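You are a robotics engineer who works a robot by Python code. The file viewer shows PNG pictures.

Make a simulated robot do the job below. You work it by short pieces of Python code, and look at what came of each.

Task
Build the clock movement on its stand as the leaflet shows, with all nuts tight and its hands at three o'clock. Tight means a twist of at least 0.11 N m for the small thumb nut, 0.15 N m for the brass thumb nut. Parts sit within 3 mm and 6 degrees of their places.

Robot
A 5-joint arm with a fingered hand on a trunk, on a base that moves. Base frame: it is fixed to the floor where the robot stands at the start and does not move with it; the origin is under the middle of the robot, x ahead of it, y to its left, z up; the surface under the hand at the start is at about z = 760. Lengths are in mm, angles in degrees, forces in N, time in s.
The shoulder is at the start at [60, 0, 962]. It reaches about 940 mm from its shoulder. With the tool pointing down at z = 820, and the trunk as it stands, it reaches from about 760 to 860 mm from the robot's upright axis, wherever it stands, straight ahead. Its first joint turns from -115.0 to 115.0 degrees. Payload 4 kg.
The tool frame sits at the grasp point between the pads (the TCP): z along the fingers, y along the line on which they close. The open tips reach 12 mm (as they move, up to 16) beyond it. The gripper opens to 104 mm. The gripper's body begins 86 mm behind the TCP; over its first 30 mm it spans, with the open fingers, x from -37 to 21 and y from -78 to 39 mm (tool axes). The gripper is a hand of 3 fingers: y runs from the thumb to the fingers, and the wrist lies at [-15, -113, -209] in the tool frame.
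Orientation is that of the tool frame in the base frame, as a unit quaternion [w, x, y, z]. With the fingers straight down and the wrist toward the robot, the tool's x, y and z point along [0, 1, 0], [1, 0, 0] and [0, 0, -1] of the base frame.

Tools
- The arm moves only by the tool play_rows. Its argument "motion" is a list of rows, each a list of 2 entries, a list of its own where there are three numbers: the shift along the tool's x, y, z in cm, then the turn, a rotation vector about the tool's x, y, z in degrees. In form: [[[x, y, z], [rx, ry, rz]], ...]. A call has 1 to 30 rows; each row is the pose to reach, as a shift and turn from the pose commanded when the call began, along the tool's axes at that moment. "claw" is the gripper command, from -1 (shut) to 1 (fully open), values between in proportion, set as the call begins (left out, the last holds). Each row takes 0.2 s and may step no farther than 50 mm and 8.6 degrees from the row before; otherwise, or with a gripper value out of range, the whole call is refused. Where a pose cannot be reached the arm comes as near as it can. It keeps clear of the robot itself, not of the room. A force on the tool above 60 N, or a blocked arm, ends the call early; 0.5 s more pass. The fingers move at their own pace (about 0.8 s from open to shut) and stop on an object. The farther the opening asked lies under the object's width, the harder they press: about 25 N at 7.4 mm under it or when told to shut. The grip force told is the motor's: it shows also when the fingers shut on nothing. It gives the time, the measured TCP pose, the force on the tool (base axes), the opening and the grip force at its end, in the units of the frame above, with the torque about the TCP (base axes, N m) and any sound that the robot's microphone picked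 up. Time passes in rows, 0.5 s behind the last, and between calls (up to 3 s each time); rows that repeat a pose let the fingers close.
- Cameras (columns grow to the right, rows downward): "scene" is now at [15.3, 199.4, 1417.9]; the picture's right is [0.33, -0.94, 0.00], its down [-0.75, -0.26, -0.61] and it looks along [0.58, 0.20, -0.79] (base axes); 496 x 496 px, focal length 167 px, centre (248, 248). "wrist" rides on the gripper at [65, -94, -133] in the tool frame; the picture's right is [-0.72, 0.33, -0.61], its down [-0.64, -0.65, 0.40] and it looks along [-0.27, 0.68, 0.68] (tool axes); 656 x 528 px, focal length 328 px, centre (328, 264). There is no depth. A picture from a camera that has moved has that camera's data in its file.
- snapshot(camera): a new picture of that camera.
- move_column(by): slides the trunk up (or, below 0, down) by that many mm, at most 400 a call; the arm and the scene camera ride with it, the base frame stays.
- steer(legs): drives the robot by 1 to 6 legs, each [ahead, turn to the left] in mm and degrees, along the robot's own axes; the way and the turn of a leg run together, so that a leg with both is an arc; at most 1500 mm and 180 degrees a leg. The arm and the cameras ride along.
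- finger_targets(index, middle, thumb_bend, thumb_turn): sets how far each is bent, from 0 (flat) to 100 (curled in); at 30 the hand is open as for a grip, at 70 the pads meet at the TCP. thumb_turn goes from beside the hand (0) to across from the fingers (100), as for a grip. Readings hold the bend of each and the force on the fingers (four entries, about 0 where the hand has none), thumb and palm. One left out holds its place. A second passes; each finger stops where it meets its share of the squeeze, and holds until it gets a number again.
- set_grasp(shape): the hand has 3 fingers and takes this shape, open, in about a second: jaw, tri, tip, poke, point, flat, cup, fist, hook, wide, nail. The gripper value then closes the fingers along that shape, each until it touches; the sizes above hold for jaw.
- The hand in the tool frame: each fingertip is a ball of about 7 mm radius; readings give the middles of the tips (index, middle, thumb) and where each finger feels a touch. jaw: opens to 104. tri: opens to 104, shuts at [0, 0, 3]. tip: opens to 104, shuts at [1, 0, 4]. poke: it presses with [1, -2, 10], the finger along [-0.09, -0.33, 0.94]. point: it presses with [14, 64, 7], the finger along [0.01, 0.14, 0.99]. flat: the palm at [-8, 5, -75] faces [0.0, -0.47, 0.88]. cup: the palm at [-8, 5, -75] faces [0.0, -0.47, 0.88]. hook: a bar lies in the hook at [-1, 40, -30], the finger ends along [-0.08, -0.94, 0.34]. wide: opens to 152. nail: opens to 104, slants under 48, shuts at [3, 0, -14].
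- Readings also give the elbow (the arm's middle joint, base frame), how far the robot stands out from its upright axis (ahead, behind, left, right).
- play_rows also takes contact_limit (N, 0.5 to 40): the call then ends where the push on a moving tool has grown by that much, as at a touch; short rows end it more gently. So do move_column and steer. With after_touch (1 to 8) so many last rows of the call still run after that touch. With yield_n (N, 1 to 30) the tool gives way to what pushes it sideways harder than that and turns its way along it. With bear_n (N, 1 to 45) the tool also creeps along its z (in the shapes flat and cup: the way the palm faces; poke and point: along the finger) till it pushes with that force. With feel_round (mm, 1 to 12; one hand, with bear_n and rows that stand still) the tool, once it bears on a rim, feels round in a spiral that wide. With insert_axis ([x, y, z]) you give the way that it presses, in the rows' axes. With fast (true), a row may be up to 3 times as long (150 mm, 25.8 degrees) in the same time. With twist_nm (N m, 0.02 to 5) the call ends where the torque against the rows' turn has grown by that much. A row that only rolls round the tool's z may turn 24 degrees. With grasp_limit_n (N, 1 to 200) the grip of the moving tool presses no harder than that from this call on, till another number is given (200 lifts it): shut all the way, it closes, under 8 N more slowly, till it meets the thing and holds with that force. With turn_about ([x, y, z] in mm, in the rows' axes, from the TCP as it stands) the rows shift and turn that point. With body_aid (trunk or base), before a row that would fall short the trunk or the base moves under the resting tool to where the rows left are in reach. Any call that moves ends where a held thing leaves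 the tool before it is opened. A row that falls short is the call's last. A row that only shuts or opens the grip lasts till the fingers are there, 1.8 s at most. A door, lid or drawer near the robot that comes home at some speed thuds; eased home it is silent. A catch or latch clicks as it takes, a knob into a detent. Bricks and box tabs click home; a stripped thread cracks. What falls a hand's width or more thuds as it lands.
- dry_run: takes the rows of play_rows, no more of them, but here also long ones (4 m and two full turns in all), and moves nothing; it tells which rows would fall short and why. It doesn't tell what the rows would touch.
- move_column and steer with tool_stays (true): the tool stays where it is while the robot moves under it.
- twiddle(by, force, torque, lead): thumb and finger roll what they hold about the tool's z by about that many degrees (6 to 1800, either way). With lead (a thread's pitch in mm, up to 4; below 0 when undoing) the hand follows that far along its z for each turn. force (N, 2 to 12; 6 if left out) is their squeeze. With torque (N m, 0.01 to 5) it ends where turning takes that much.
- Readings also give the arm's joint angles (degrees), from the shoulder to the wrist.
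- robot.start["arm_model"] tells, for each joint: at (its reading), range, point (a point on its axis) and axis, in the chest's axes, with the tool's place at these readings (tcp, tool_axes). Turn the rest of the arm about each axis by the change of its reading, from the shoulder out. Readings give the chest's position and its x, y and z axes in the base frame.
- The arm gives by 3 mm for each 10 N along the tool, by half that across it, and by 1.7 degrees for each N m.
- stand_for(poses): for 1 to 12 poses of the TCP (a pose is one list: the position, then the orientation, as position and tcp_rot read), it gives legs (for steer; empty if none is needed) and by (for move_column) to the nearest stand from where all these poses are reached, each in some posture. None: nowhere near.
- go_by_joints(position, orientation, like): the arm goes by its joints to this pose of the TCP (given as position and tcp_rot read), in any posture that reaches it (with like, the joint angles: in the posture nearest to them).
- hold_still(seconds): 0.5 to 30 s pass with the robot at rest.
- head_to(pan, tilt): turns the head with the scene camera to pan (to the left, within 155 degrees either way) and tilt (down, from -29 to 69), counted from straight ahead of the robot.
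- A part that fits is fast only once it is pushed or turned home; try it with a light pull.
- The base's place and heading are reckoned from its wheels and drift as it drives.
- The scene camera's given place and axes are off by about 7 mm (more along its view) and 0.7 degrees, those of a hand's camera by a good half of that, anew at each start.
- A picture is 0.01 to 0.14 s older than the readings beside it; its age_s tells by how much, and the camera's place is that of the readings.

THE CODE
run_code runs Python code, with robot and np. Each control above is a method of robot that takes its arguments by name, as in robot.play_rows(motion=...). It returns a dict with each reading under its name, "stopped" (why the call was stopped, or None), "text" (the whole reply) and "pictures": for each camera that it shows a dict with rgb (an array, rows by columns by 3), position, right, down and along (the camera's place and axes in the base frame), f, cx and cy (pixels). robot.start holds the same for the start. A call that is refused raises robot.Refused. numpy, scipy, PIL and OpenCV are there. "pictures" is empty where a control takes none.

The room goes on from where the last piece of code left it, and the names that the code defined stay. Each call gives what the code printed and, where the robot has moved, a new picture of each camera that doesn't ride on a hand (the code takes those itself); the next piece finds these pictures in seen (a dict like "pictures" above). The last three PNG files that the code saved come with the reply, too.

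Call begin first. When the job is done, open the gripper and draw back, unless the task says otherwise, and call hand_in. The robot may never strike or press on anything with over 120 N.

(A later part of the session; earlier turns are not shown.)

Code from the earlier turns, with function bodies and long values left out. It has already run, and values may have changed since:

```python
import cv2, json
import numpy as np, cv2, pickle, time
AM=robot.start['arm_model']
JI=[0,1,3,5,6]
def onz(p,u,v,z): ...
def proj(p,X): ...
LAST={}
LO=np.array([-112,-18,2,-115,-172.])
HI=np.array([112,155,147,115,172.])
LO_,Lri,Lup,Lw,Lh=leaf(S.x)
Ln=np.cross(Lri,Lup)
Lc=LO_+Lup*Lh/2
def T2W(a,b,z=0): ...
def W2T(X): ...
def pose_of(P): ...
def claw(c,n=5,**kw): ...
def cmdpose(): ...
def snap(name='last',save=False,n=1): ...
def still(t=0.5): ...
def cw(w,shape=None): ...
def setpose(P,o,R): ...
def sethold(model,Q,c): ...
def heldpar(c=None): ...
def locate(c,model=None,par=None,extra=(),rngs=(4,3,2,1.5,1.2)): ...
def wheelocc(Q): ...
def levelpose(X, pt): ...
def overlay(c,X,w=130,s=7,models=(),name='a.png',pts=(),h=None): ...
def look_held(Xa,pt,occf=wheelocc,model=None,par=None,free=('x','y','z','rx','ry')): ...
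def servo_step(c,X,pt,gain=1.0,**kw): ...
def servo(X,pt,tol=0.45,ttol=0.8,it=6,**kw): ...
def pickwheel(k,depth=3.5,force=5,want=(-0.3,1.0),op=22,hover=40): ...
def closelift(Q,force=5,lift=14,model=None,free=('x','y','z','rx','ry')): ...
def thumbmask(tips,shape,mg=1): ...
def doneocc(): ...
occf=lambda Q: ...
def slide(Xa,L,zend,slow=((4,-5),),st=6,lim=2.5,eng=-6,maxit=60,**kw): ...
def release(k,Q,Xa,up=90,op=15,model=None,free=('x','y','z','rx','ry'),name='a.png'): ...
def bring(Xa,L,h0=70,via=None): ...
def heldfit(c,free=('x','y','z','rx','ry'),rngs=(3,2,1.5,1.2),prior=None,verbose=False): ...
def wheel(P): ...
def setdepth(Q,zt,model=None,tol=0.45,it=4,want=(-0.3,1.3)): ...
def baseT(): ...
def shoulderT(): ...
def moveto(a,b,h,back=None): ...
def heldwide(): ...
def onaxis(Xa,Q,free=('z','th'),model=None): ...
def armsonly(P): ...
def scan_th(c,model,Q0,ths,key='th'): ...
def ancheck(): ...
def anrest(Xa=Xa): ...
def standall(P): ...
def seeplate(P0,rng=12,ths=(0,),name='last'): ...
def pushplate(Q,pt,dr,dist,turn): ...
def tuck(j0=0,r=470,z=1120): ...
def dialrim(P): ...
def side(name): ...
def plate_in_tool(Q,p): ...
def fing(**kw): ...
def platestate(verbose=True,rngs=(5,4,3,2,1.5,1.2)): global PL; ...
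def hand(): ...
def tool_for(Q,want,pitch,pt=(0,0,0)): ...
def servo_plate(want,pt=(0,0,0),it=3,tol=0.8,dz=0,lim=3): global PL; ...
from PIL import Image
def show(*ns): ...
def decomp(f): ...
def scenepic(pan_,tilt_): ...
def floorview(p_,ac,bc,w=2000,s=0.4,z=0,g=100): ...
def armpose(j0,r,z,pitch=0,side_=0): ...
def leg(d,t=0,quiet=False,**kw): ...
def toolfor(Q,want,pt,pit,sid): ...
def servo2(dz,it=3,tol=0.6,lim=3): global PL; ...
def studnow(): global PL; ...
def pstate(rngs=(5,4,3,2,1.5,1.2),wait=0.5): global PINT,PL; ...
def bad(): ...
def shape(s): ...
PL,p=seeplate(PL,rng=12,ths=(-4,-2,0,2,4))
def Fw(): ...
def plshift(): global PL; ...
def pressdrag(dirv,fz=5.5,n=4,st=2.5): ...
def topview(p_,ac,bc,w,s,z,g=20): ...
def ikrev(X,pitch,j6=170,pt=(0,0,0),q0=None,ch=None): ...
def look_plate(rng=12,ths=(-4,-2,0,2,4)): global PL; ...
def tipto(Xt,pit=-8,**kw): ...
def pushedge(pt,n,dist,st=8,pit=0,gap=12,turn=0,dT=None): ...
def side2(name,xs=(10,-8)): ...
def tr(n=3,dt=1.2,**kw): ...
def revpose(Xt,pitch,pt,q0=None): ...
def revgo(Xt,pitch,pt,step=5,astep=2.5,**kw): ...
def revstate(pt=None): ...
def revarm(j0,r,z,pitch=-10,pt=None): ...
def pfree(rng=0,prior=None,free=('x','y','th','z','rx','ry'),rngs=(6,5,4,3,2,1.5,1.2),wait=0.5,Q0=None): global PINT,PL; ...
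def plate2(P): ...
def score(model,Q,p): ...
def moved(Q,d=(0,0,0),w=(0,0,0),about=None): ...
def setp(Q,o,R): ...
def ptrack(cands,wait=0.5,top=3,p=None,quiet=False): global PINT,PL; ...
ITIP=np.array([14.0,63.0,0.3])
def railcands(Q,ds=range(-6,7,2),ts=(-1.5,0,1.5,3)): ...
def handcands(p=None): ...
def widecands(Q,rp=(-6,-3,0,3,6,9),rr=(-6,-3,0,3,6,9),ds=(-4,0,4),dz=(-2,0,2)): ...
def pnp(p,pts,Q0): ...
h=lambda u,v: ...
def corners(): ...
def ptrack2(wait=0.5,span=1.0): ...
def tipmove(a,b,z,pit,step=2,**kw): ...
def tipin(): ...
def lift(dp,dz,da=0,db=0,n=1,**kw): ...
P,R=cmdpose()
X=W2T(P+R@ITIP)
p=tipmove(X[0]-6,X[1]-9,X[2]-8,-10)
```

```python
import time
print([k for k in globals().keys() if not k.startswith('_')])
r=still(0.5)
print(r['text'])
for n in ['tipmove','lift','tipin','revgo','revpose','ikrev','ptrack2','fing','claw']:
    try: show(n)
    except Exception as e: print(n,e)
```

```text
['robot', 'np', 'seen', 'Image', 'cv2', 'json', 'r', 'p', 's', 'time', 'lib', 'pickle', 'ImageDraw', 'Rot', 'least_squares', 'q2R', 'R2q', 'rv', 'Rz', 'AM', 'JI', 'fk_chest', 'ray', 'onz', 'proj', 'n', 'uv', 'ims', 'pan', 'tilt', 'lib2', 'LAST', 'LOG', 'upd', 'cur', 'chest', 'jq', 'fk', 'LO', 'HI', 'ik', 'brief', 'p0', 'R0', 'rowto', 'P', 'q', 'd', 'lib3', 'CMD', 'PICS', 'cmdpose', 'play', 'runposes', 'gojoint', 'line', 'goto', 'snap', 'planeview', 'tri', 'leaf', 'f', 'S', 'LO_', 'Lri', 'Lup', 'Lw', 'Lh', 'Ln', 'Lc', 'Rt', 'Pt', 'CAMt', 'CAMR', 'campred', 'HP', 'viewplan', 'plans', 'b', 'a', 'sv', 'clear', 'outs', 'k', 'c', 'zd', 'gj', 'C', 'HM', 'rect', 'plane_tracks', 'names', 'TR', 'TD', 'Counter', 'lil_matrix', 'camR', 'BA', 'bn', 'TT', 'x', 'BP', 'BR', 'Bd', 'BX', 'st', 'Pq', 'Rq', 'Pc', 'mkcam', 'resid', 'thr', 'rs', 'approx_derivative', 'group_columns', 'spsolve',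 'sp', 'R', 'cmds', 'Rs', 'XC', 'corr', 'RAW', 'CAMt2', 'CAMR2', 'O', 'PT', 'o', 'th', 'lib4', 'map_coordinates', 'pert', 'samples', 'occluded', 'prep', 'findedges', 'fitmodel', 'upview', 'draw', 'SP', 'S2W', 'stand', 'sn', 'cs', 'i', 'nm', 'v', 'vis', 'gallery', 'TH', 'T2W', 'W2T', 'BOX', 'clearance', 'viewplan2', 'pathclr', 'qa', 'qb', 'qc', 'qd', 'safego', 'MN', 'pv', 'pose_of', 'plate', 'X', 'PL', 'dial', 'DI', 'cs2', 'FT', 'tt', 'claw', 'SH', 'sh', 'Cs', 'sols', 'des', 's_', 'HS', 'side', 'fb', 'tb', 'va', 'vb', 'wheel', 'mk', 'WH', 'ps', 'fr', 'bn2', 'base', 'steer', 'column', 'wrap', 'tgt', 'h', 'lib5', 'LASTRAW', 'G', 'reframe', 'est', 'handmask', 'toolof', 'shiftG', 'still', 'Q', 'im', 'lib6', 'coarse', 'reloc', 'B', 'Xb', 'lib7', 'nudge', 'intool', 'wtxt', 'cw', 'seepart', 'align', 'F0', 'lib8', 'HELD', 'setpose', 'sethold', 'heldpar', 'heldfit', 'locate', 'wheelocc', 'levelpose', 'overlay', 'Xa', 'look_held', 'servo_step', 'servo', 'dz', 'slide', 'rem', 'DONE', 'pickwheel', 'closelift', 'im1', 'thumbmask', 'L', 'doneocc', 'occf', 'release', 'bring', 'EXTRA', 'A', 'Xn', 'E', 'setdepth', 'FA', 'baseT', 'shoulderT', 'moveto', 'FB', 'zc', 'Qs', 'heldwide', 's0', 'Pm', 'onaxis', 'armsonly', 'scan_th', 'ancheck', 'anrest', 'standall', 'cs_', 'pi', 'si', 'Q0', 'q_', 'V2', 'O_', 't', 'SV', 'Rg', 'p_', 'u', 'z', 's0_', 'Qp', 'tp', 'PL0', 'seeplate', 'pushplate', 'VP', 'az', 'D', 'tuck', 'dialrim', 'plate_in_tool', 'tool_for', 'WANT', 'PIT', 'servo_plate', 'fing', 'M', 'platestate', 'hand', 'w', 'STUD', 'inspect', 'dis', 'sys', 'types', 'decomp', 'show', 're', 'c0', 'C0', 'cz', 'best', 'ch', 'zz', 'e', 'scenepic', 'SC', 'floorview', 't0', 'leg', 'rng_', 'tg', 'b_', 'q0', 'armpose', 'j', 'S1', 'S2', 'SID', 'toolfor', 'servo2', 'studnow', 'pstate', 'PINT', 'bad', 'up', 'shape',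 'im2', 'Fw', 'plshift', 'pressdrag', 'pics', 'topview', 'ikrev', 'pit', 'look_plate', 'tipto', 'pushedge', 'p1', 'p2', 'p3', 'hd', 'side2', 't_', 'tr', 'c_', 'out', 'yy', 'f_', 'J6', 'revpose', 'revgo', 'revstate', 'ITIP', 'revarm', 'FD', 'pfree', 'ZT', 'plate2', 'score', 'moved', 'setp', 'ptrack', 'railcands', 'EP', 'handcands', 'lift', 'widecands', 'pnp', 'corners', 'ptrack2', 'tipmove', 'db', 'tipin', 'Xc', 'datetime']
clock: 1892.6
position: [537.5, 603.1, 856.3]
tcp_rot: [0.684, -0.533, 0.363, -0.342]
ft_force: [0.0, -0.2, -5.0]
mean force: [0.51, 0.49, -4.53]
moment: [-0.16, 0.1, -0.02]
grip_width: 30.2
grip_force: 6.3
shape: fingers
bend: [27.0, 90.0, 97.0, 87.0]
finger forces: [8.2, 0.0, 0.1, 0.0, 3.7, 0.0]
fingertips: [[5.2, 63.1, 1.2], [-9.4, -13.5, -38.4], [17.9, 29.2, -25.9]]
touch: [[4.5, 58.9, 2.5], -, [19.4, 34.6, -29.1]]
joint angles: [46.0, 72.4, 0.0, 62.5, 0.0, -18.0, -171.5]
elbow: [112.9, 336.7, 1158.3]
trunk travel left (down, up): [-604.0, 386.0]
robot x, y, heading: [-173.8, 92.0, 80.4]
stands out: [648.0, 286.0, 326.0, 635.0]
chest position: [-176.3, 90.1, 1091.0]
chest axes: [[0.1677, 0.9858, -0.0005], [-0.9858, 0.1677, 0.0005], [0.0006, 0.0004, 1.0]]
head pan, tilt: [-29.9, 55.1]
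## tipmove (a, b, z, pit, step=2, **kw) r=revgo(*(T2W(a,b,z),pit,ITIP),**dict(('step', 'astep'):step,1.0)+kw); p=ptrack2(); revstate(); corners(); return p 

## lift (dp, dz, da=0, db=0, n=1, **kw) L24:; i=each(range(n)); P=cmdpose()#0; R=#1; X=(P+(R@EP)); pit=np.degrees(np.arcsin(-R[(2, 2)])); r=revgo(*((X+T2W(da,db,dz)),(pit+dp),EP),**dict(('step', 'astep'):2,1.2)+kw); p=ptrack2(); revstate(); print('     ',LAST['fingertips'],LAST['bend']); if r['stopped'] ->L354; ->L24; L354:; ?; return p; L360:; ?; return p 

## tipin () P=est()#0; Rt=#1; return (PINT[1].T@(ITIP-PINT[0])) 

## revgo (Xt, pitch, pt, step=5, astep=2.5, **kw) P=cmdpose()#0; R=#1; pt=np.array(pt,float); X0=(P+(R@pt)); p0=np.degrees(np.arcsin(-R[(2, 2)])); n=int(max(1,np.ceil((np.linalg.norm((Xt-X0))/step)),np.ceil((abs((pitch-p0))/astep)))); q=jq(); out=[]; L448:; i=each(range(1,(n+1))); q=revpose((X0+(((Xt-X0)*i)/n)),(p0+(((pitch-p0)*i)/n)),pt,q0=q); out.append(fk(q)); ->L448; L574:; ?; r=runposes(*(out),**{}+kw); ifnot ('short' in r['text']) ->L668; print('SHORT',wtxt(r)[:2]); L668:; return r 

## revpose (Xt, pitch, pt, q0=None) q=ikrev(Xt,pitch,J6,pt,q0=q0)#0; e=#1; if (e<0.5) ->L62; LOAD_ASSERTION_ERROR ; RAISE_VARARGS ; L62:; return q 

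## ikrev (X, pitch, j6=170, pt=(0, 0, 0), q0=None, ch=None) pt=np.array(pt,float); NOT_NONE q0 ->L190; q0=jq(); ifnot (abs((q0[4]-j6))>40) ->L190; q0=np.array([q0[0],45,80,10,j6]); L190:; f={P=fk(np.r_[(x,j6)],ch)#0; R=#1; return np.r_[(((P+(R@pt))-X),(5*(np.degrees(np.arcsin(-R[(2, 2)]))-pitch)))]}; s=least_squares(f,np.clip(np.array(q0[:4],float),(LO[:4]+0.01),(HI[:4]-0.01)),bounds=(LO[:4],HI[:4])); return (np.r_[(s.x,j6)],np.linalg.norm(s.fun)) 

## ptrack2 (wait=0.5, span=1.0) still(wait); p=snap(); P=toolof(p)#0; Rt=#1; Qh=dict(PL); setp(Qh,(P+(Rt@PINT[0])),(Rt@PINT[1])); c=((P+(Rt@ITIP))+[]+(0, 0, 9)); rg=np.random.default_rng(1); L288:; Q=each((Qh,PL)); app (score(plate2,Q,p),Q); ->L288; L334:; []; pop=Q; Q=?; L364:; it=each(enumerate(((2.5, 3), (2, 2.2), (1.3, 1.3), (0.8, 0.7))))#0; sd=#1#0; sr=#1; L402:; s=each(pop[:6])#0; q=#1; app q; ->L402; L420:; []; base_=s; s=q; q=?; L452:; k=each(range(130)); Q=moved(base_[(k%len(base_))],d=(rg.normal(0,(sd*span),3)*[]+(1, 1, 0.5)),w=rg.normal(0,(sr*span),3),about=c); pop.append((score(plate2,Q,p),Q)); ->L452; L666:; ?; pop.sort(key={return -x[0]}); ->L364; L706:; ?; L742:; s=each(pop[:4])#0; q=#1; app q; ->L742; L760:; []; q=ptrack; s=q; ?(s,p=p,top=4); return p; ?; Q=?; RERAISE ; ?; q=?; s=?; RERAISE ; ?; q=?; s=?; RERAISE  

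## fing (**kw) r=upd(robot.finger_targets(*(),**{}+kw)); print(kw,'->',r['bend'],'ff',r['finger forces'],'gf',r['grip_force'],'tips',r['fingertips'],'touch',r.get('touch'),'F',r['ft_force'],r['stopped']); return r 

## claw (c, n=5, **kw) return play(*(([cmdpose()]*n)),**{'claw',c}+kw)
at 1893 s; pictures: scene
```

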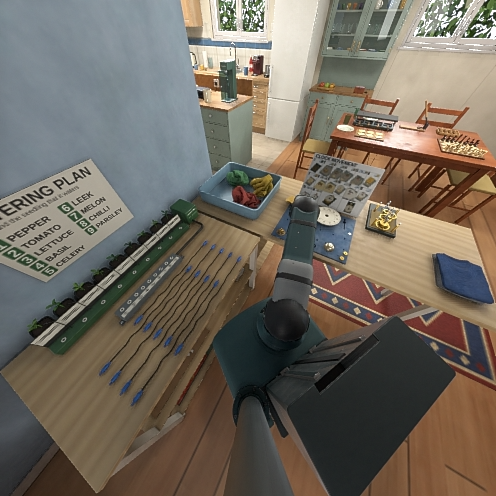

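```python
p=snap()
Image.fromarray(p['rgb']).resize((1312,1056),Image.LANCZOS).save('w.png')
revstate(); corners()
for n in ['snap','corners','revstate','plate2','plate','overlay','topview','planeview','runposes','play','shape','ptrack','pose_of','est','upd']:
    try: show(n)
    except Exception as e: print(n,e)
```

```text
t1893 tip [748.3 380.5 794.5] pitch -9.7 dir 11.0 F [ 0.7  0.3 -4.5] ff [8.2, 0.0, 3.7] touch [[4.5, 58.9, 2.5], None, [19.4, 34.6, -29.1]] j6 -171.5
corners [[715.0, 287.0, 811.0], [846.0, 286.0, 762.0], [847.0, 466.0, 762.0], [716.0, 467.0, 811.0]]
underside over rails [(720, 336, 809.6), (720, 394, 809.7), (789, 336, 783.9), (789, 394, 784.0)]
## snap (name='last', save=False, n=1) L34:; i=each(range(n)); app robot.snapshot(camera='wrist')['pictures']['wrist']; ->L34; L94:; []; rs=i; i=?; p=dict(rs[-1]); L174:; a=each(rs); app a['rgb']; ->L174; L192:; []; a=np.mean; p['rgb']=?(a,0).round().astype(np.uint8); p['state']=dict(LAST); p['state'].pop('text',None); RAW[name]=p; q=corr(p); R=Rz(G['th']); Pc=((R@q['position'])+G['t']); Rc=(R@camR(q)); P=est()#0; Rt=#1; Pm=((0.4*Pc)+(0.6*(P+(Rt@CAMt2)))); Rm=Rot.from_matrix([Rc,(Rt@CAMR2)]).mean().as_matrix(); q.update(mkcam(Pm,Rm)); q['mask']=handmask(LAST['fingertips'],LAST['shape']); PICS[name]=q; ifnot save ->L922; Image.fromarray(p['rgb']).save((name+'.png')); L922:; return q; ?; i=?; RERAISE ; ?; a=?; RERAISE  

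## corners () o=pose_of(PL)#0; R=#1; L64:; a=each(((90, -70), (90, 70), (-90, 70), (-90, -70)))#0; b=#1; app W2T((o+(R@[a,b,-4]))).round(0).tolist(); ->L64; L172:; []; b='corners'; a=b; ?(print,a); n=R[(:,2)]; L238:; a=each((720, 789)); L250:; b=each((336, 394)); app (a,b,round(float(((o[2]-(4/n[2]))-((n[:2]@(T2W(a,b,0)-o)[:2])/n[2]))),1)); ->L250; L392:; []; ->L238; L400:; a; b=print; a='underside over rails'; ?(?,b); return None; ?; b=?; a=?; RERAISE ; ?; b=?; a=?; RERAISE  

## revstate (pt=None) P=est()#0; R=#1; NOT_NONE pt ->L86; <LAST['fingertips'][0]>->L88; L86:; L88:; pt=np.array(pt,float); L474:; i=each((0, 1, 4)); app LAST['finger forces'][i]; ->L474; L508:; []; i='ff'; ?(print,('t%.0f tip'%LAST['clock']),W2T((P+(R@pt))).round(1),('pitch %.1f dir %.1f'%(np.degrees(np.arcsin(-R[(2, 2)])),np.degrees(np.arctan2(*W2T((R@[]+(0, 0.44, 0.9)))[1::-1],**)))),'F',Fw().round(1),i,'touch',LAST.get('touch'),'j6',jq()[4]); return None; ?; i=?; RERAISE  

## plate2 (P) pr=plate(P)#0; oc=#1; o=pose_of(P)#0; R=#1; W={return (o+(R@np.array([a,b,z],float)))}; pr=(list(pr)+[('seg',W(-P['A'],-P['B'],-4),W(P['A'],-P['B'],-4),25)]); return (pr,oc) 

## plate (P) o=pose_of(P)#0; R=#1; W={return (o+(R@np.array([a,b,z],float)))}; pr=[]; c=[(P['A'],P['B']),(-P['A'],P['B']),(-P['A'],-P['B']),(P['A'],-P['B'])]; L162:; k=each(range(4)); pr.append(('seg',W(*c[k],**),W(*c[((k+1)%4)],**),25)); ->L162; L244:; ?; L252:; i=each((-1, 1)); L262:; j=each((-1, 1)); pr.append(('circ',W((75*i),(55*j)),P['rh'],8,R)); ->L262; L346:; ?; ->L252; L354:; ?; pr.append(('circ',W(0,0),P['rc'],8,R)); L476:; a=each(((P['f1a'],P['f1b']),(P['f1a'],-P['f1b']),(P['f3a'],0)))#0; b=#1; pr.append(('circ',W(a,b),P['rf'],8,R)); ->L476; L552:; ?; pr.append(('cyl',W(P['sa'],P['sb'],1),W(P['sa'],P['sb'],(P['sh']-1)),P['sr'],5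)); pr.append(('far',W(P['sa'],P['sb'],P['sh']),P['sr'],4,R)); return (pr,[]) 

## overlay (c, X, w=130, s=7, models=(), name='a.png', pts=(), h=None) if h ->L34; h; L34:; v=upview(c,X,w,w,s); L74:; pr=each(zip(models,[]+((255, 0, 0), (0, 255, 255), (0, 255, 0))))#0#0; oc=#1; col=#1; v['rgb']=draw(v,pr,oc,col=col); ->L74; L120:; ?; im=draw(v,pts=pts); ifnot name ->L178; sv(im,name); L178:; return im 

## topview (p_, ac, bc, w, s, z, g=20) im=planeview(p_,T2W(ac,bc,z),T2W(0,-1,0),T2W(-1,0,0),w,w,s).copy(); L152:; a=each(range(0,1200,g)); v=int((((ac-a)+(w/2))*s)); ifnot (0<=v) ->L238; if (v<(w*s)) ->L236; ->L152; L236:; ->L244; L238:; ?; ->L152; L244:; cv2.putText(im,str(a),(2,(v+4)),0,0.4,(255, 255, 0)); L350:; b=each(range(-700,700,g)); cv2.circle(im,(int((((bc-b)+(w/2))*s)),v),1,(255, 255, 0),-1); ->L350; L454:; ?; ->L152; L462:; ?; L498:; b=each(range(-700,700,(2*g))); u=int((((bc-b)+(w/2))*s)); ifnot (0<=u) ->L584; if (u<(w*s)) ->L582; ->L498; L582:; ->L590; L584:; ?; ->L498; L590:; cv2.putText(im,str(b),((u-12),12),0,0.4,(255, 255, 0)); ->L498; L674:; ?; return im 

## planeview (p, o, eu, ev, w, h, s, interp=2) us=(((np.arange(int((w*s)))+0.5)/s)-(w/2)); vs=(((np.arange(int((h*s)))+0.5)/s)-(h/2)); X=((np.array(o,float)+(us[(None,:,None)]*np.array(eu,float)))+(vs[(:,None,None)]*np.array(ev,float))); uv=(proj(p,X).astype(np.float32)-0.5); bad=(((X-np.array(p['position']))@np.array(p['along']))<1); uv[bad]=-10; return cv2.remap(p['rgb'],uv[(Ellipsis, 0)],uv[(Ellipsis, 1)],interp) 

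## runposes (poses, **kw) r=None; L50:; i=each(range(0,len(poses),30)); r=play(*(poses[i:(i+30)]),**{}+kw); if r['stopped'] ->L114; ->L50; L114:; print('STOPPED',r['stopped']); ?; return r; L150:; ?; return r 

## play (poses, **kw) b=cmdpose(); L40:; p=each(poses)#0; R=#1; app rowto(p,R,b); ->L40; L78:; []; rows=p; p=R; R=?; r=upd(robot.play_rows(*(),**{'motion',rows}+kw)); if r['stopped'] ->L244; if any({?; L12:; k=each(.0); YIELD_VALUE ; (k in kw); ->L12; L34:; ?; return None; RERAISE }<('bear_n', 'yield_n', 'feel_round')>) ->L244; ifnot ('short' in r['text']) ->L264; L244:; CMD['p']=None; ->L374; L264:; CMD['p']=np.array(poses[-1][0],float); CMD['R']=poses[-1][1]; L374:; LOG.append(r['text']); return r; ?; R=?; p=?; RERAISE  

## shape (s) r=upd(robot.set_grasp(shape=s)); return r 

## ptrack (cands, wait=0.5, top=3, p=None, quiet=False) NOT_NONE p ->L52; still(wait); p=snap(); L52:; cs=sorted(cands,key={return -score(plate2,Q,p)})[:top]; res=[]; L94:; Q=each(cs); Q=fitmodel(plate2,Q,[]+('x', 'y', 'th', 'z', 'rx', 'ry'),[p],sig=None,rngs=(3, 2.5, 2, 1.5, 1.2),prior=dict(z=3,rx=3,ry=3),verbose=False)[0]; res.append((score(plate2,Q,p),fitmodel.med,Q)); ->L94; L270:; ?; s=max(res,key={return r[0]})#0; m=#1; PL=#2; o=pose_of(PL)#0; R=#1; P=toolof(p)#0; Rt=#1; PINT=((Rt.T@(o-P)),(Rt.T@R)); up=W2T(R[(:,2)]); tip=(R.T@((P+(Rt@np.array(LAST['fingertips'][0])))-o)); if quiet ->L882; print('   plate',W2T(o).round(1),('yaw %.1f'%wrap((PL['th']-SP['th']))),'normal(T a,b)',np.degrees(up[:2]).round(1),'tip in plate',tip.round(1),'ctr in tool',PINT[0].round(1),('sc %.0f med %.2f'%(s,m))); L882:; return p 

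## pose_of (P) R=(rv([P.get('rx',0),P.get('ry',0),0])@Rz(P.get('th',0))); return (np.array([P['x'],P['y'],P['z']]),R) 

## est () P=fk(jq())#0; R=#1; P2=cur()#0; R2=#1; return (((0.75*(P+[]+(0, 0, 0.4)))+(0.25*P2)),R) 

## upd (r) ifnot ('position' in r) ->L202; LASTRAW.clear(); L128:; k=each(r.items())#0; v=#1; if (k!='pictures') ->L154; ->L128; L154:; MAP_ADD ; ->L128; L162:; v; v=k; k={}; v(k); reframe(); L202:; return r; LASTRAW.update; v=?; k=?; RERAISE
at 1893 s; pictures: w.png
```

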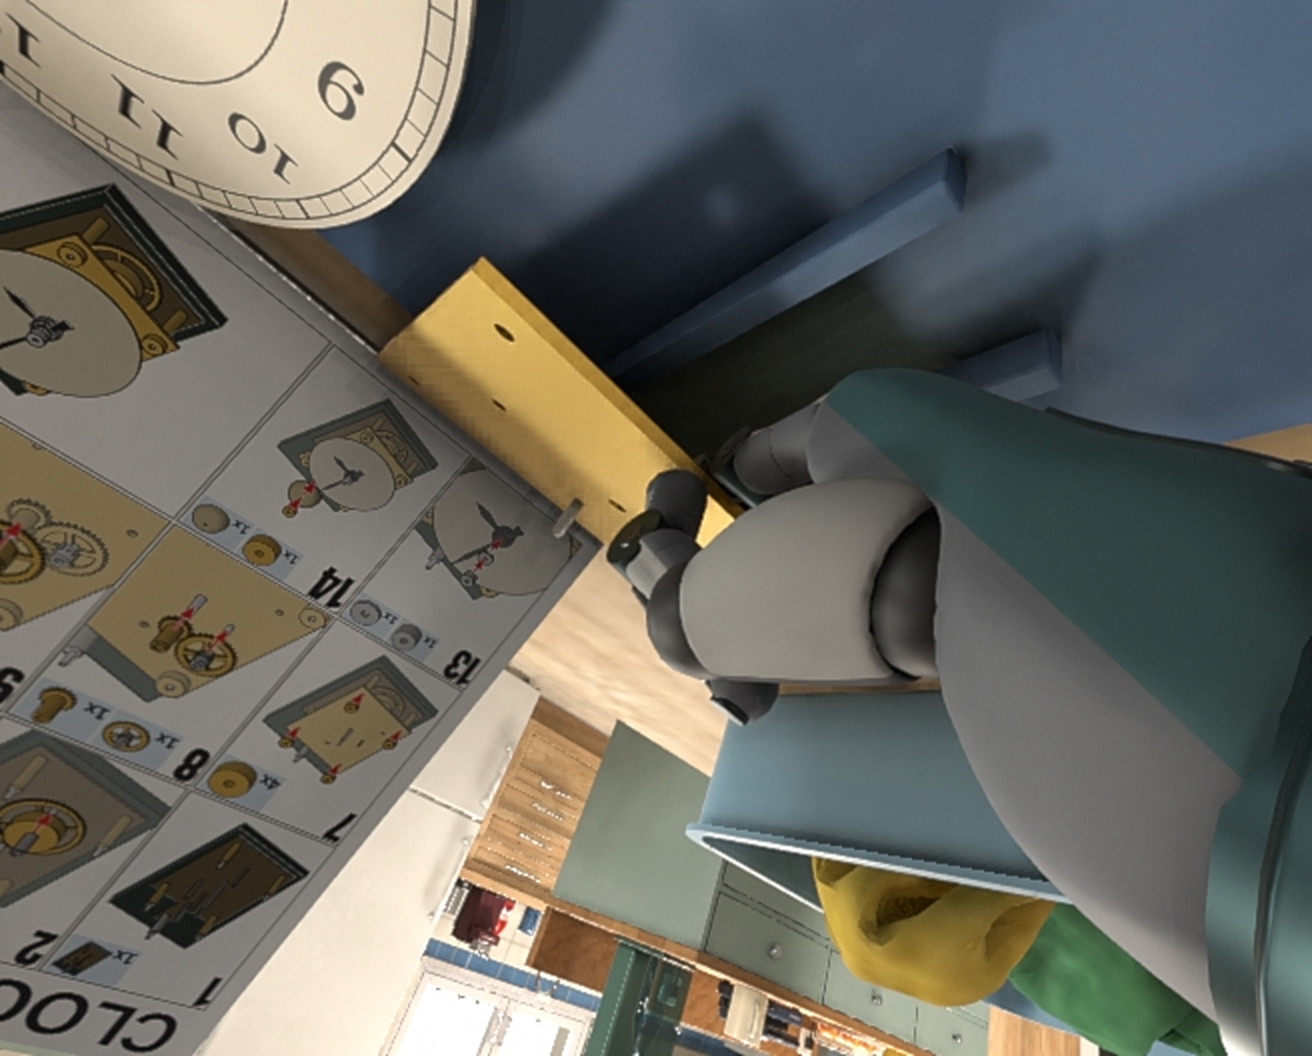

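```python
print({k:round(float(v),2) for k,v in PL.items()})
print('leaf',LO_,Lri,Lup,Lw,Lh,Ln,Lc)
cs4=[LO_,LO_+Lri*Lw,LO_+Lri*Lw+Lup*Lh,LO_+Lup*Lh]
print([W2T(c_).round(1) for c_ in cs4])
im=cv2.resize(p['rgb'],None,fx=4,fy=4,interpolation=cv2.INTER_CUBIC)
def pl3(im,p,A_,B_,col,s=4):
    uv=proj(p,np.linspace(A_,B_,40))*s
    for u_ in uv: cv2.circle(im,(int(u_[0]),int(u_[1])),1,col,-1)
o,R=pose_of(PL)
c4=[o+R@np.array([a,b,0]) for a,b in((90,-70),(90,70),(-90,70),(-90,-70))]
for i in range(4): pl3(im,p,c4[i],c4[(i+1)%4],(255,0,0))
for i in range(4): pl3(im,p,cs4[i],cs4[(i+1)%4],(0,255,0))
Image.fromarray(im[300:1300,300:1500]).save('w.png')
```

```text
{'x': 565.71, 'y': 658.74, 'z': 790.62, 'th': -66.75, 'A': 90.23, 'B': 70.25, 'rh': 2.54, 'rc': 3.48, 'rf': 2.53, 'f1a': -44.97, 'f1b': 40.0, 'f3a': 54.94, 'sa': -0.13, 'sb': 33.09, 'sh': 16.43, 'sr': 2.35, 'rx': -8.11, 'ry': 18.76}
leaf [683.6  522.08 765.29] [ 0.41 -0.91  0.  ] [0.45 0.2  0.87] 415.6449465127389 292.6906638428097 [-0.79 -0.36  0.49] [749.18 551.62 892.74]
[array([835.7, 203.9, 765.3]), array([ 839.9, -211.8,  765.3]), array([ 983.8, -210.3, 1020.2]), array([ 979.5,  205.3, 1020.2])]
at 1893 s; pictures: w.png
```

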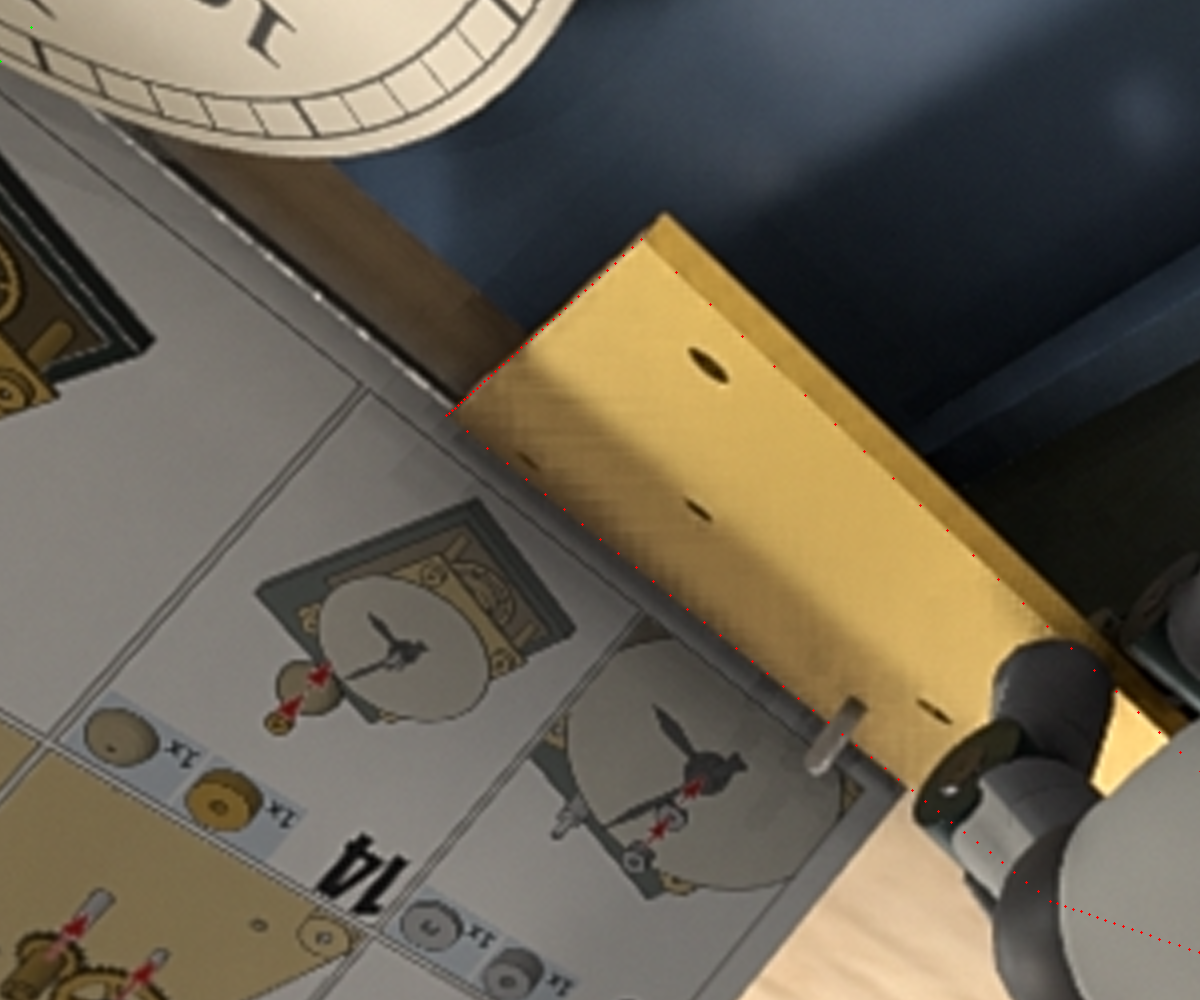

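```python
cs4=[LO_-Lri*Lw/2,LO_+Lri*Lw/2,LO_+Lri*Lw/2+Lup*Lh,LO_-Lri*Lw/2+Lup*Lh]
print([W2T(c_).round(1) for c_ in cs4])
im=cv2.resize(p['rgb'],None,fx=2,fy=2,interpolation=cv2.INTER_CUBIC)
for i in range(4): pl3(im,p,c4[i],c4[(i+1)%4],(255,0,0),2)
for i in range(4): pl3(im,p,cs4[i],cs4[(i+1)%4],(0,255,0),2)
Image.fromarray(im).save('w.png')
for uv in [(190,205),(385,358),(602,542)]:
    for z in (760,765): print(uv,z,W2T(onz(p,np.array(uv)/2,z)).round(1))
```

```text
[array([833.5, 411.7, 765.3]), array([837.8,  -4. , 765.3]), array([ 981.6,   -2.5, 1020.2]), array([ 977.4,  413.1, 1020.2])]
Traceback (most recent call last):
  File "code179", line 8, in <module>
    for z in (760,765): print(uv,z,W2T(onz(p,np.array(uv)/2,z)).round(1))
                                       ~~~^^^^^^^^^^^^^^^^^^^^
TypeError: onz() missing 1 required positional argument: 'z'
at 1893 s; pictures: w.png
```

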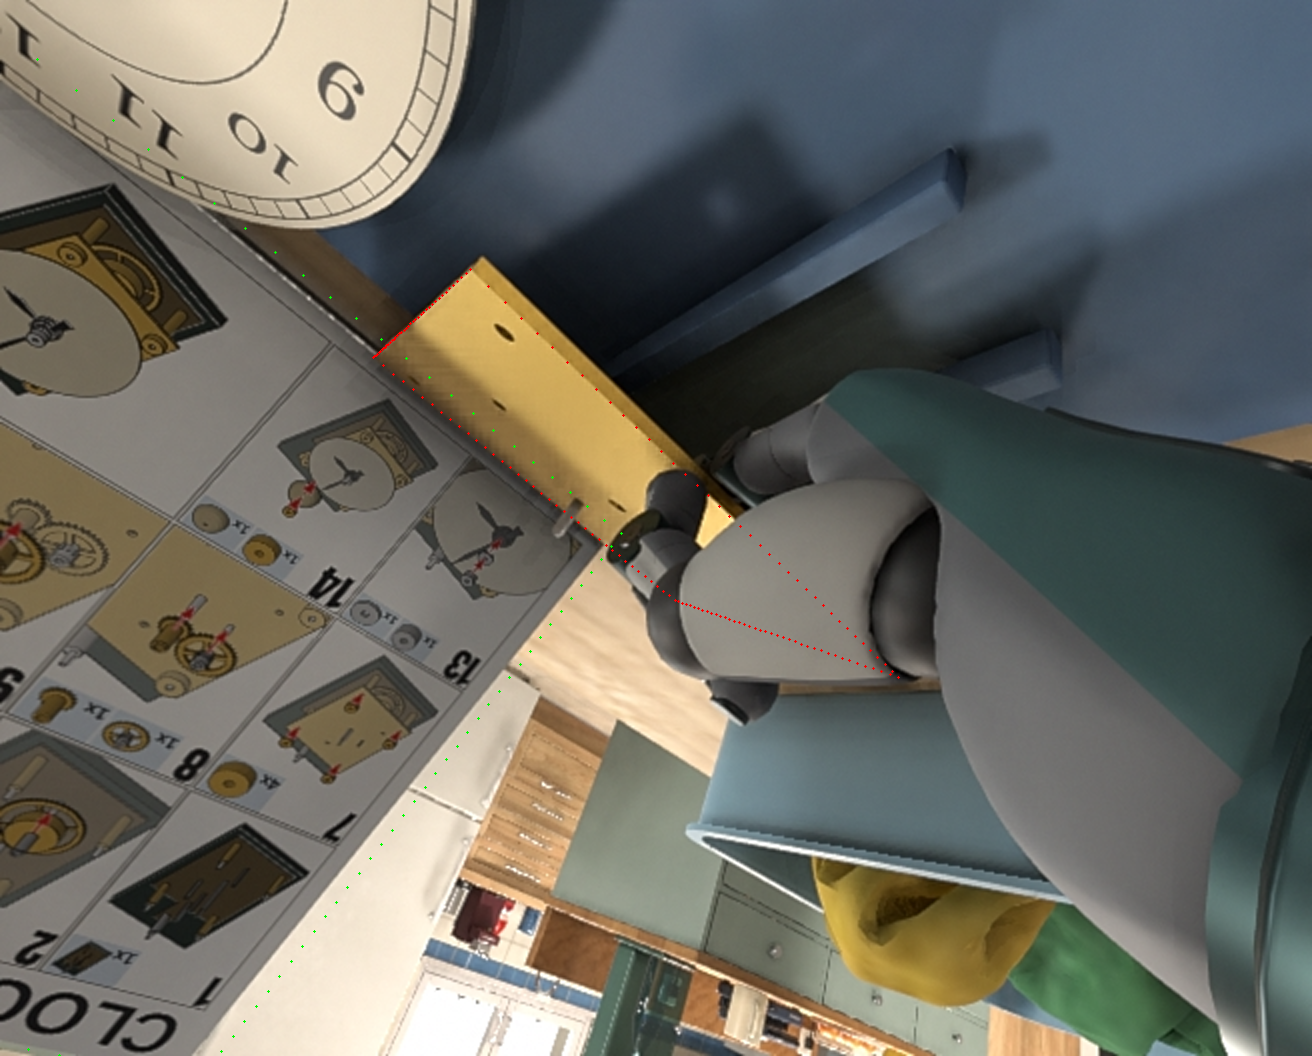

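```python
fing(index=22)
p=ptrack2(); revstate(); corners()
```

```text
{'index': 22} -> [26.0, 90.0, 97.0, 87.0] ff [2.2, 0.1, 0.1, 0.0, 0.3, 0.1] gf 1.5 tips [[4.8, 64.4, -0.7], [-9.4, -13.5, -38.4], [18.2, 30.6, -25.7]] touch [[4.4, 60.3, 1.9], None, None] F [0.2, -0.3, -1.9] None
   plate [782.2 376.5 790.3] yaw -90.5 normal(T a,b) [17. -0.] tip in plate [ -2.6 -33.6 -10.7] ctr in tool [15.6 72.  32.7] sc 517 med 0.12
t1894 tip [746.6 380.2 790.5] pitch -9.9 dir 11.1 F [-0.4  0.7 -2.1] ff [2.2, 0.0, 0.1] touch [[7.7, 62.4, 1.2], None, None] j6 -171.4
corners [[713.0, 287.0, 808.0], [847.0, 286.0, 766.0], [849.0, 466.0, 765.0], [715.0, 467.0, 807.0]]
underside over rails [(720, 336, 805.4), (720, 394, 805.5), (789, 336, 784.0), (789, 394, 784.0)]
at 1894 s; pictures: scene
```

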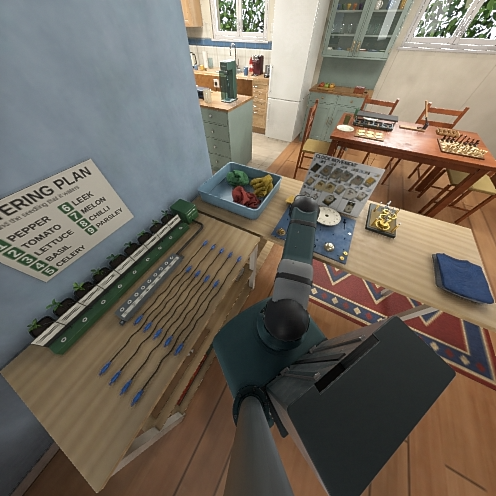

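```python
ITIP=np.array([4.8,64.4,-0.7])
p=tipmove(735,373,787,-6,contact_limit=4)
p=tipmove(722,368,783,-2,contact_limit=4)
```

```text
plate [782.5 375.8 789.1] yaw -91.2 normal(T a,b) [15.6  0. ] tip in plate [  4.5 -43.5 -12.5] ctr in tool [ 9.  65.3 47.2] sc 528 med 0.16
t1897 tip [737.7 372.4 789.9] pitch -6.4 dir 10.6 F [-0.2 -0.  -0.8] ff [1.0, 0.1, 0.0] touch [[5.7, 44.6, -14.1], None, None] j6 -171.4
corners [[712.0, 287.0, 805.0], [847.0, 284.0, 767.0], [851.0, 464.0, 766.0], [716.0, 467.0, 804.0]]
underside over rails [(720, 336, 802.6), (720, 394, 802.6), (789, 336, 783.1), (789, 394, 783.1)]
   plate [782.3 375.8 788.5] yaw -90.9 normal(T a,b) [12.1 -0. ] tip in plate [  9.9 -57.  -14.9] ctr in tool [ 3.6 61.3 61.2] sc 616 med 0.11
t1899 tip [723.4 367.4 786.3] pitch -2.2 dir 10.4 F [-0.4  0.1 -0.9] ff [1.0, 0.0, 0.0] touch [[5.8, 48.0, -9.9], None, None] j6 -171.3
corners [[711.0, 287.0, 800.0], [848.0, 285.0, 770.0], [851.0, 465.0, 770.0], [715.0, 467.0, 799.0]]
underside over rails [(720, 336, 797.9), (720, 394, 797.9), (789, 336, 783.0), (789, 394, 783.0)]
at 1899 s; pictures: scene
```

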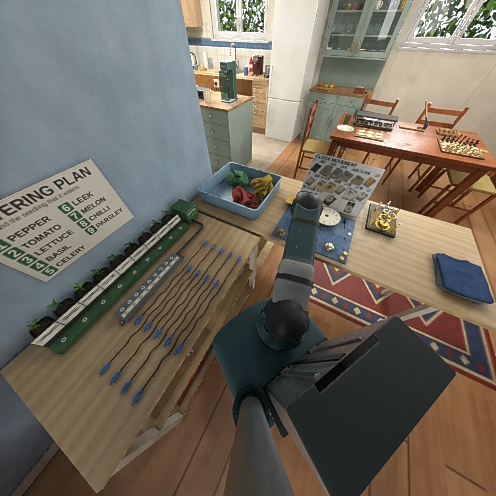

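```python
p=tipmove(716,366,777,-2,contact_limit=4)
p=tipmove(708,365,775,-2,contact_limit=4)
p=tipmove(695,364,776,-2,contact_limit=4)
```

```text
plate [782.2 375.7 788. ] yaw -90.8 normal(T a,b) [ 5.5 -0. ] tip in plate [ 12.6 -63.1 -13.6] ctr in tool [ 0.8 56.9 66.9] sc 677 med 0.07
t1901 tip [718.3 364.8 781. ] pitch -2.3 dir 10.3 F [-0.   0.2 -1. ] ff [0.8, 0.1, 0.0] touch [[5.5, 51.0, -6.7], None, None] j6 -171.4
corners [[711.0, 287.0, 791.0], [850.0, 285.0, 777.0], [853.0, 465.0, 777.0], [714.0, 467.0, 791.0]]
underside over rails [(720, 336, 790.0), (720, 394, 790.0), (789, 336, 783.3), (789, 394, 783.3)]
   plate [781.9 375.6 786.9] yaw -90.8 normal(T a,b) [1.4 0. ] tip in plate [ 13.6 -70.7 -10.7] ctr in tool [ 1.4 55.2 74.4] sc 682 med 0.09
t1903 tip [711.  363.8 778.9] pitch -2.3 dir 10.4 F [ 0.1 -0.1 -1. ] ff [1.0, 0.1, 0.0] touch [[4.8, 54.0, 2.1], None, None] j6 -171.3
corners [[710.0, 287.0, 785.0], [850.0, 284.0, 781.0], [853.0, 464.0, 781.0], [713.0, 467.0, 785.0]]
underside over rails [(720, 336, 784.5), (720, 394, 784.5), (789, 336, 782.8), (789, 394, 782.8)]
   plate [782.  375.8 787. ] yaw -90.9 normal(T a,b) [ 0.1 -0. ] tip in plate [ 14.7 -84.7  -6.9] ctr in tool [ 2.  56.9 87.3] sc 670 med 0.08
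t1905 tip [697.2 362.8 780.5] pitch -2.3 dir 10.5 F [ 0.   0.3 -0.1] ff [0.0, 0.0, 0.0] touch None j6 -171.3
corners [[710.0, 287.0, 783.0], [850.0, 285.0, 783.0], [854.0, 465.0, 783.0], [714.0, 467.0, 783.0]]
underside over rails [(720, 336, 783.0), (720, 394, 783.0), (789, 336, 782.9), (789, 394, 782.9)]
at 1905 s; pictures: scene
```

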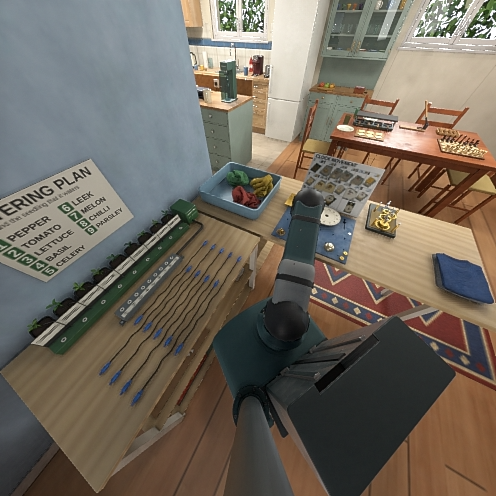

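```python
revgo(T2W(690,363,800),-2,ITIP,step=5,contact_limit=4)
revgo(T2W(670,360,900),-10,ITIP,step=15)
revstate()
SW={}
for sh_ in ['cup','flat']:
    shape(sh_); print(sh_,LAST['fingertips'],LAST['bend'])
    for c_ in [0.5,0,-0.15,-0.3,-0.45,-0.6,-0.8,-1]:
        claw(c_,4); SW[sh_,c_]=np.array(LAST['fingertips']); print('  ',c_,LAST['fingertips'],LAST['bend'],LAST['grip_width'],LAST['finger forces'])
```

```text
t1908 tip [671.5 358.7 904.9] pitch -10.2 dir 10.7 F [0.  0.1 0.4] ff [0.0, 0.0, 0.0] touch None j6 -171.5
cup [[18.4, 96.6, -23.9], [-9.4, 105.6, -16.9], [53.7, 38.1, -33.6]] [0.0, 0.0, 77.0, 33.0]
   0.5 [[17.1, 91.2, -19.7], [-9.5, 101.7, -15.9], [54.0, 40.0, -34.7]] [2.0, 3.0, 75.0, 25.0] 49.1 [0.0, 0.0, 0.0, 0.1, 0.0, 0.1]
   0 [[16.6, 85.7, -14.4], [-9.8, 93.9, -6.8], [54.0, 40.0, -34.7]] [11.0, 8.0, 74.0, 25.0] 30.9 [0.1, 0.0, 0.1, 0.0, 0.0, 0.0]
   -0.15 [[16.9, 82.3, -12.0], [-10.0, 91.8, -5.3], [53.4, 40.6, -35.0]] [13.0, 10.0, 79.0, 25.0] 25.4 [0.1, 0.0, 0.0, 0.0, 0.0, 0.0]
   -0.3 [[15.5, 78.6, -9.1], [-10.2, 87.8, -3.6], [54.4, 40.1, -35.0]] [16.0, 13.0, 34.0, 25.0] 21.5 [0.0, 0.0, 0.1, 0.0, 0.1, 0.0]
   -0.45 [[14.4, 72.1, -6.0], [-9.7, 81.6, 0.3], [54.4, 40.1, -35.0]] [21.0, 16.0, 75.0, 25.0] 15.8 [0.1, 0.0, 0.0, 0.1, 0.0, 0.0]
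   -0.6 [[15.3, 69.5, -4.5], [-9.4, 76.8, 2.9], [53.6, 40.1, -33.7]] [25.0, 19.0, 33.0, 25.0] 11.7 [0.1, 0.0, 0.0, 0.1, 0.0, 0.0]
   -0.8 [[13.9, 62.3, -1.5], [-9.5, 69.5, 5.4], [54.0, 40.0, -34.5]] [30.0, 23.0, 77.0, 25.0] 5.6 [0.1, 0.0, 0.1, 0.0, 0.0, 0.0]
   -1 [[7.9, 16.4, -3.1], [-10.4, 18.9, 3.2], [54.0, 40.0, -34.5]] [68.0, 61.0, 77.0, 22.0] 0.0 [0.0, 0.0, 0.1, 0.1, 0.0, 0.0]
flat [[11.4, 93.4, -21.5], [-10.8, 98.5, -12.6], [42.8, 55.1, -47.7]] [4.0, 5.0, 33.0, 8.0]
   0.5 [[11.9, 96.3, -24.8], [-11.2, 106.5, -19.4], [39.7, 57.3, -46.6]] [0.0, 0.0, 70.0, 0.0] 0.0 [0.0, 0.1, 0.0, 0.0, 0.0, 0.0]
   0 [[11.9, 96.3, -24.8], [-11.2, 106.5, -19.4], [39.7, 57.3, -46.6]] [0.0, 0.0, 70.0, 0.0] 0.0 [0.1, 0.1, 0.0, 0.0, 0.1, 0.0]
   -0.15 [[11.9, 96.3, -24.8], [-11.2, 106.5, -19.4], [39.7, 57.3, -46.6]] [0.0, 0.0, 70.0, 0.0] 0.0 [0.0, 0.0, 0.1, 0.1, 0.1, 0.1]
   -0.3 [[11.9, 96.3, -24.8], [-11.2, 106.5, -19.4], [39.7, 57.3, -46.6]] [0.0, 0.0, 70.0, 0.0] 0.0 [0.0, 0.0, 0.0, 0.1, 0.0, 0.0]
   -0.45 [[11.9, 96.3, -24.8], [-11.2, 106.5, -19.4], [39.7, 57.3, -46.6]] [0.0, 0.0, 70.0, 0.0] 0.0 [0.0, 0.0, 0.1, 0.0, 0.0, 0.0]
   -0.6 [[11.9, 96.3, -24.8], [-11.2, 106.5, -19.4], [39.7, 57.3, -46.6]] [0.0, 0.0, 70.0, 0.0] 0.0 [0.0, 0.0, 0.0, 0.0, 0.0, 0.0]
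   -0.8 [[11.9, 96.3, -24.8], [-11.2, 106.5, -19.4], [39.7, 57.3, -46.6]] [0.0, 0.0, 70.0, 0.0] 0.0 [0.0, 0.0, 0.1, 0.1, 0.0, 0.0]
   -1 [[11.9, 96.3, -24.8], [-11.2, 106.5, -19.4], [39.7, 57.3, -46.6]] [0.0, 0.0, 70.0, 0.0] 0.0 [0.0, 0.0, 0.0, 0.0, 0.1, 0.0]
at 1963 s; pictures: scene
```

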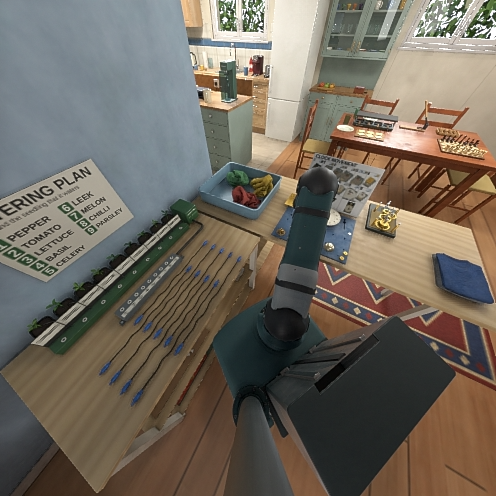

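```python
print(LO,HI,JI)
print(json.dumps(AM)[:2500])
for n in ['side','side2','gojoint','handmask','scenepic','revarm','fk','ik']:
    try: show(n)
    except Exception as e: print(n,e)
```

```text
[-112.  -18.    2. -115. -172.] [112. 155. 147. 115. 172.] [0, 1, 3, 5, 6]
{"at": [-1.04, 0.66, 0.0, 107.07, 0.0, 35.28, 0.85], "range": [[-112.0, 112.0], [-18.0, 155.0], [0.0, 0.0], [2.0, 147.0], [0.0, 0.0], [-115.0, 115.0], [-172.0, 172.0]], "point": [[60.0, -0.1, -99.9], [60.0, -0.1, 0.1], [61.2, -0.1, 101.9], [101.2, 0.6, 339.0], [220.7, 2.8, 340.0], [450.4, 7.0, 266.6], [492.5, 7.8, 210.7]], "axis": [[0.0, 0.0001, -1.0], [-0.0182, 0.9998, 0.0001], [0.0, 0.0, 0.0], [-0.0182, 0.9998, 0.0001], [0.0, 0.0, 0.0], [-0.0182, 0.9998, 0.0001], [0.6017, 0.011, -0.7987]], "slides": [false, false, false, false, false, false, false], "tcp": [563.7, 24.7, 57.5], "tool_axes": [[-0.0064, 0.9999, 0.009], [1.0, 0.0064, -0.0001], [-0.0002, 0.009, -1.0]]}
## side (name) r=still(0.7); P=fk(jq())#0; R=#1; L98:; i=each(range(2)); app robot.snapshot(camera='scene')['pictures']['scene']; ->L98; L158:; []; ps=i; i=?; p=dict(ps[0]); L238:; a=each(ps); app a['rgb']; ->L238; L256:; []; a=np.mean; p['rgb']=?(a,0).astype(np.uint8); Rg=Rz(G['th']); p.update(position=((Rg@p['position'])+G['t']),right=(Rg@p['right']),down=(Rg@p['down']),along=(Rg@p['along'])); im=planeview(p,(P+(R@[]+(0, 0, -39))),R[(:,1)],R[(:,2)],230,100,3.0).copy(); L586:; f_=each(r['fingertips']); u=((np.array([f_[1],(f_[2]+30)])+[115,50])*3.0); cv2.circle(im,(int(u[0]),int(u[1])),2,(255, 0, 0),-1); ->L586; L778:; ?; cv2.putText(im,((name+' ')+str(r['bend'])),(3, 14),0,0.5,(255, 255, 0)); print(name,r['bend'],r['fingertips']); return im; ?; i=?; RERAISE ; ?; a=?; RERAISE  

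## side2 (name, xs=(10, -8)) r=still(0.7); P=fk(jq())#0; R=#1; L98:; i=each(range(4)); app robot.snapshot(camera='scene')['pictures']['scene']; ->L98; L158:; []; ps=i; i=?; p=dict(ps[0]); L238:; a=each(ps); app a['rgb']; ->L238; L256:; []; a=np.mean; p['rgb']=?(a,0).astype(np.uint8); Rg=Rz(G['th']); p.update(position=((Rg@p['position'])+G['t']),right=(Rg@p['right']),down=(Rg@p['down']),along=(Rg@p['along'])); out=[]; L478:; x=each(xs); im=planeview(p,(P+(R@[x,30,-39])),R[(:,1)],R[(:,2)],90,120,4.0).copy(); L616:; yy=each(range(-10,75,10)); L648:; zz=each(range(-90,20,10)); cv2.circle(im,(int(((yy+15)*4)),int(((zz+90)*4))),1,(255, 255, 0),-1); ->L648; L772:; ?; ->L616; L780:; ?; L794:; f_=each(r['fingertips']); cv2.circle(im,(int(((f_[1]+15)*4)),int(((f_[2]+90)*4))),2,(255, 0, 0),-1); ->L794; L930:; ?; cv2.putText(im,(name+(' x=%d'%x)),(3, 14),0,0.5,(255, 255, 0)); out.append(im); ->L478; L1036:; ?; print(name,r['bend'],r['fingertips'],'cam',(R.T@(p['position']-P))); return out; ?; i=?; RERAISE ; ?; a=?; RERAISE  

## gojoint (q1, step=25, astep=4.5, **kw) q0=jq(); q1=np.array(q1,float); N=40; L118:; i=each(range((N+1))); app fk((q0+(((q1-q0)*i)/N))); ->L118; L172:; []; i=i; P=?; dm=(max({?; L12:; i=each(.0); YIELD_VALUE ; np.linalg.norm((P[(i+1)][0]-P[i][0])); ->L12; L124:; ?; return None; RERAISE }<range(N)>)*N); am=(max({?; L12:; i=each(.0); YIELD_VALUE ; np.degrees(Rot.from_matrix((P[(i+1)][1]@P[i][1].T)).magnitude()); ->L12; L190:; ?; return None; RERAISE }<range(N)>)*N); n=int(max(1,np.ceil((dm/step)),np.ceil((am/astep)))); L492:; i=each(range(1,(n+1))); app fk((q0+(((q1-q0)*i)/n))); ->L492; L546:; []; i=runposes; return ?(*(i),**{}+kw); ?; i=?; RERAISE ; ?; i=?; RERAISE  

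## handmask (tips, shape) m=np.full((528, 656),255,np.uint8); c=mkcam(CAMt2,CAMR2); cv2.fillPoly(m,[np.array([]+((400, 205), (428, 178), (656, 220), (656, 528), (600, 528), (470, 362), (375, 402), (328, 365), (345, 300), (385, 265)))],0); cap={L50:; t=each(np.linspace(0,1,12)); X=((np.array(A)*(1-t))+(np.array(B)*t)); u=proj(c,X); cv2.circle(m,(int(u[0]),int(u[1])),int((((((r0*(1-t))+(r1*t))*327.5)/((X-CAMt2)@CAMR2[(:,2)]))+3)),0,-1); ->L50; L390:; ?; return None}; L238:; a=each(tips); app np.array(a,float); ->L238; L300:; []; a=a; i=?#0; mi=#1; t=#2; ifnot (shape=='nail') ->L442; ip=np.array([t[0],(t[1]-24),-21]); mc=np.array([]+(0, -40, -54.0)); ->L592; L442:; ip=np.array([t[0],((0.62*t[1])-19),(t[2]-23)]); mc=np.array([0,((0.25*t[1])-32),-54.0]); L592:; cap(t,ip,8.5,10.5); cap(ip,mc,10.5,12); L652:; f=each(((i,12,0),(mi,-11,12)))#0; x=#1; dy=#2; ifnot (shape=='nail') ->L776; <16>->L778; L776:; L778:; pip=np.array([((f[0]+x)/2),((((0.4*max(f[1],5))+24)+dy)+0),-42.0]); cap(f,pip,8,10.5); cap(pip,[x,(29+(dy/2)),-88],10.5,11); ->L652; L856:; ?; m[None:3]=0; m[-3:None]=0; m[(:,:3)]=0; m[(:,-3:)]=0; return m; ?; a=?; RERAISE  

## scenepic (pan_, tilt_) upd(robot.head_to(pan=pan_,tilt=tilt_)); still(0.5); p_=dict(robot.snapshot(camera='scene')['pictures']['scene']); Rg=Rz(G['th']); p_.update(position=((Rg@p_['position'])+G['t']),right=(Rg@p_['right']),down=(Rg@p_['down']),along=(Rg@p_['along'])); return p_ 

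## revarm (j0, r, z, pitch=-10, pt=None) c=chest()#0; C=#1; az=np.radians(-j0); X=(c+(C@[(60+(r*np.cos(az))),(r*np.sin(az)),0])); X[2]=z; q0=jq().copy(); q0[0]=j0; NOT_NONE pt ->L284; return revpose(X,pitch,ITIP,q0=q0); L284:; return ?(?,?,pt,q0=q0) 

## fk (q, ch=None) if ch ->L38; ch; L38:; c=chest()#0; C=#1; p=fk_chest(q)#0; R=#1; return ((c+(C@p)),(C@R)) 

## ik (pos, zdir=(0, 0, -1), q0=None, ch=None, vtool=(0, 0, 1)) zdir=np.array(zdir,float); zdir=(zdir/=np.linalg.norm(zdir)); vt=np.array(vtool,float); vt=(vt/=np.linalg.norm(vt)); NOT_NONE q0 ->L306; <jq()>->L356; L306:; L356:; q0=np.clip(np.array(q0,float),(LO+0.01),(HI-0.01)); f={p=fk(q,ch)#0; R=#1; return np.r_[((p-pos),(300*((R@vt)-zdir)))]}; s=least_squares(f,q0,bounds=(LO,HI)); return (s.x,np.linalg.norm(s.fun))
at 1963 s; pictures: none, as the robot has not moved
```

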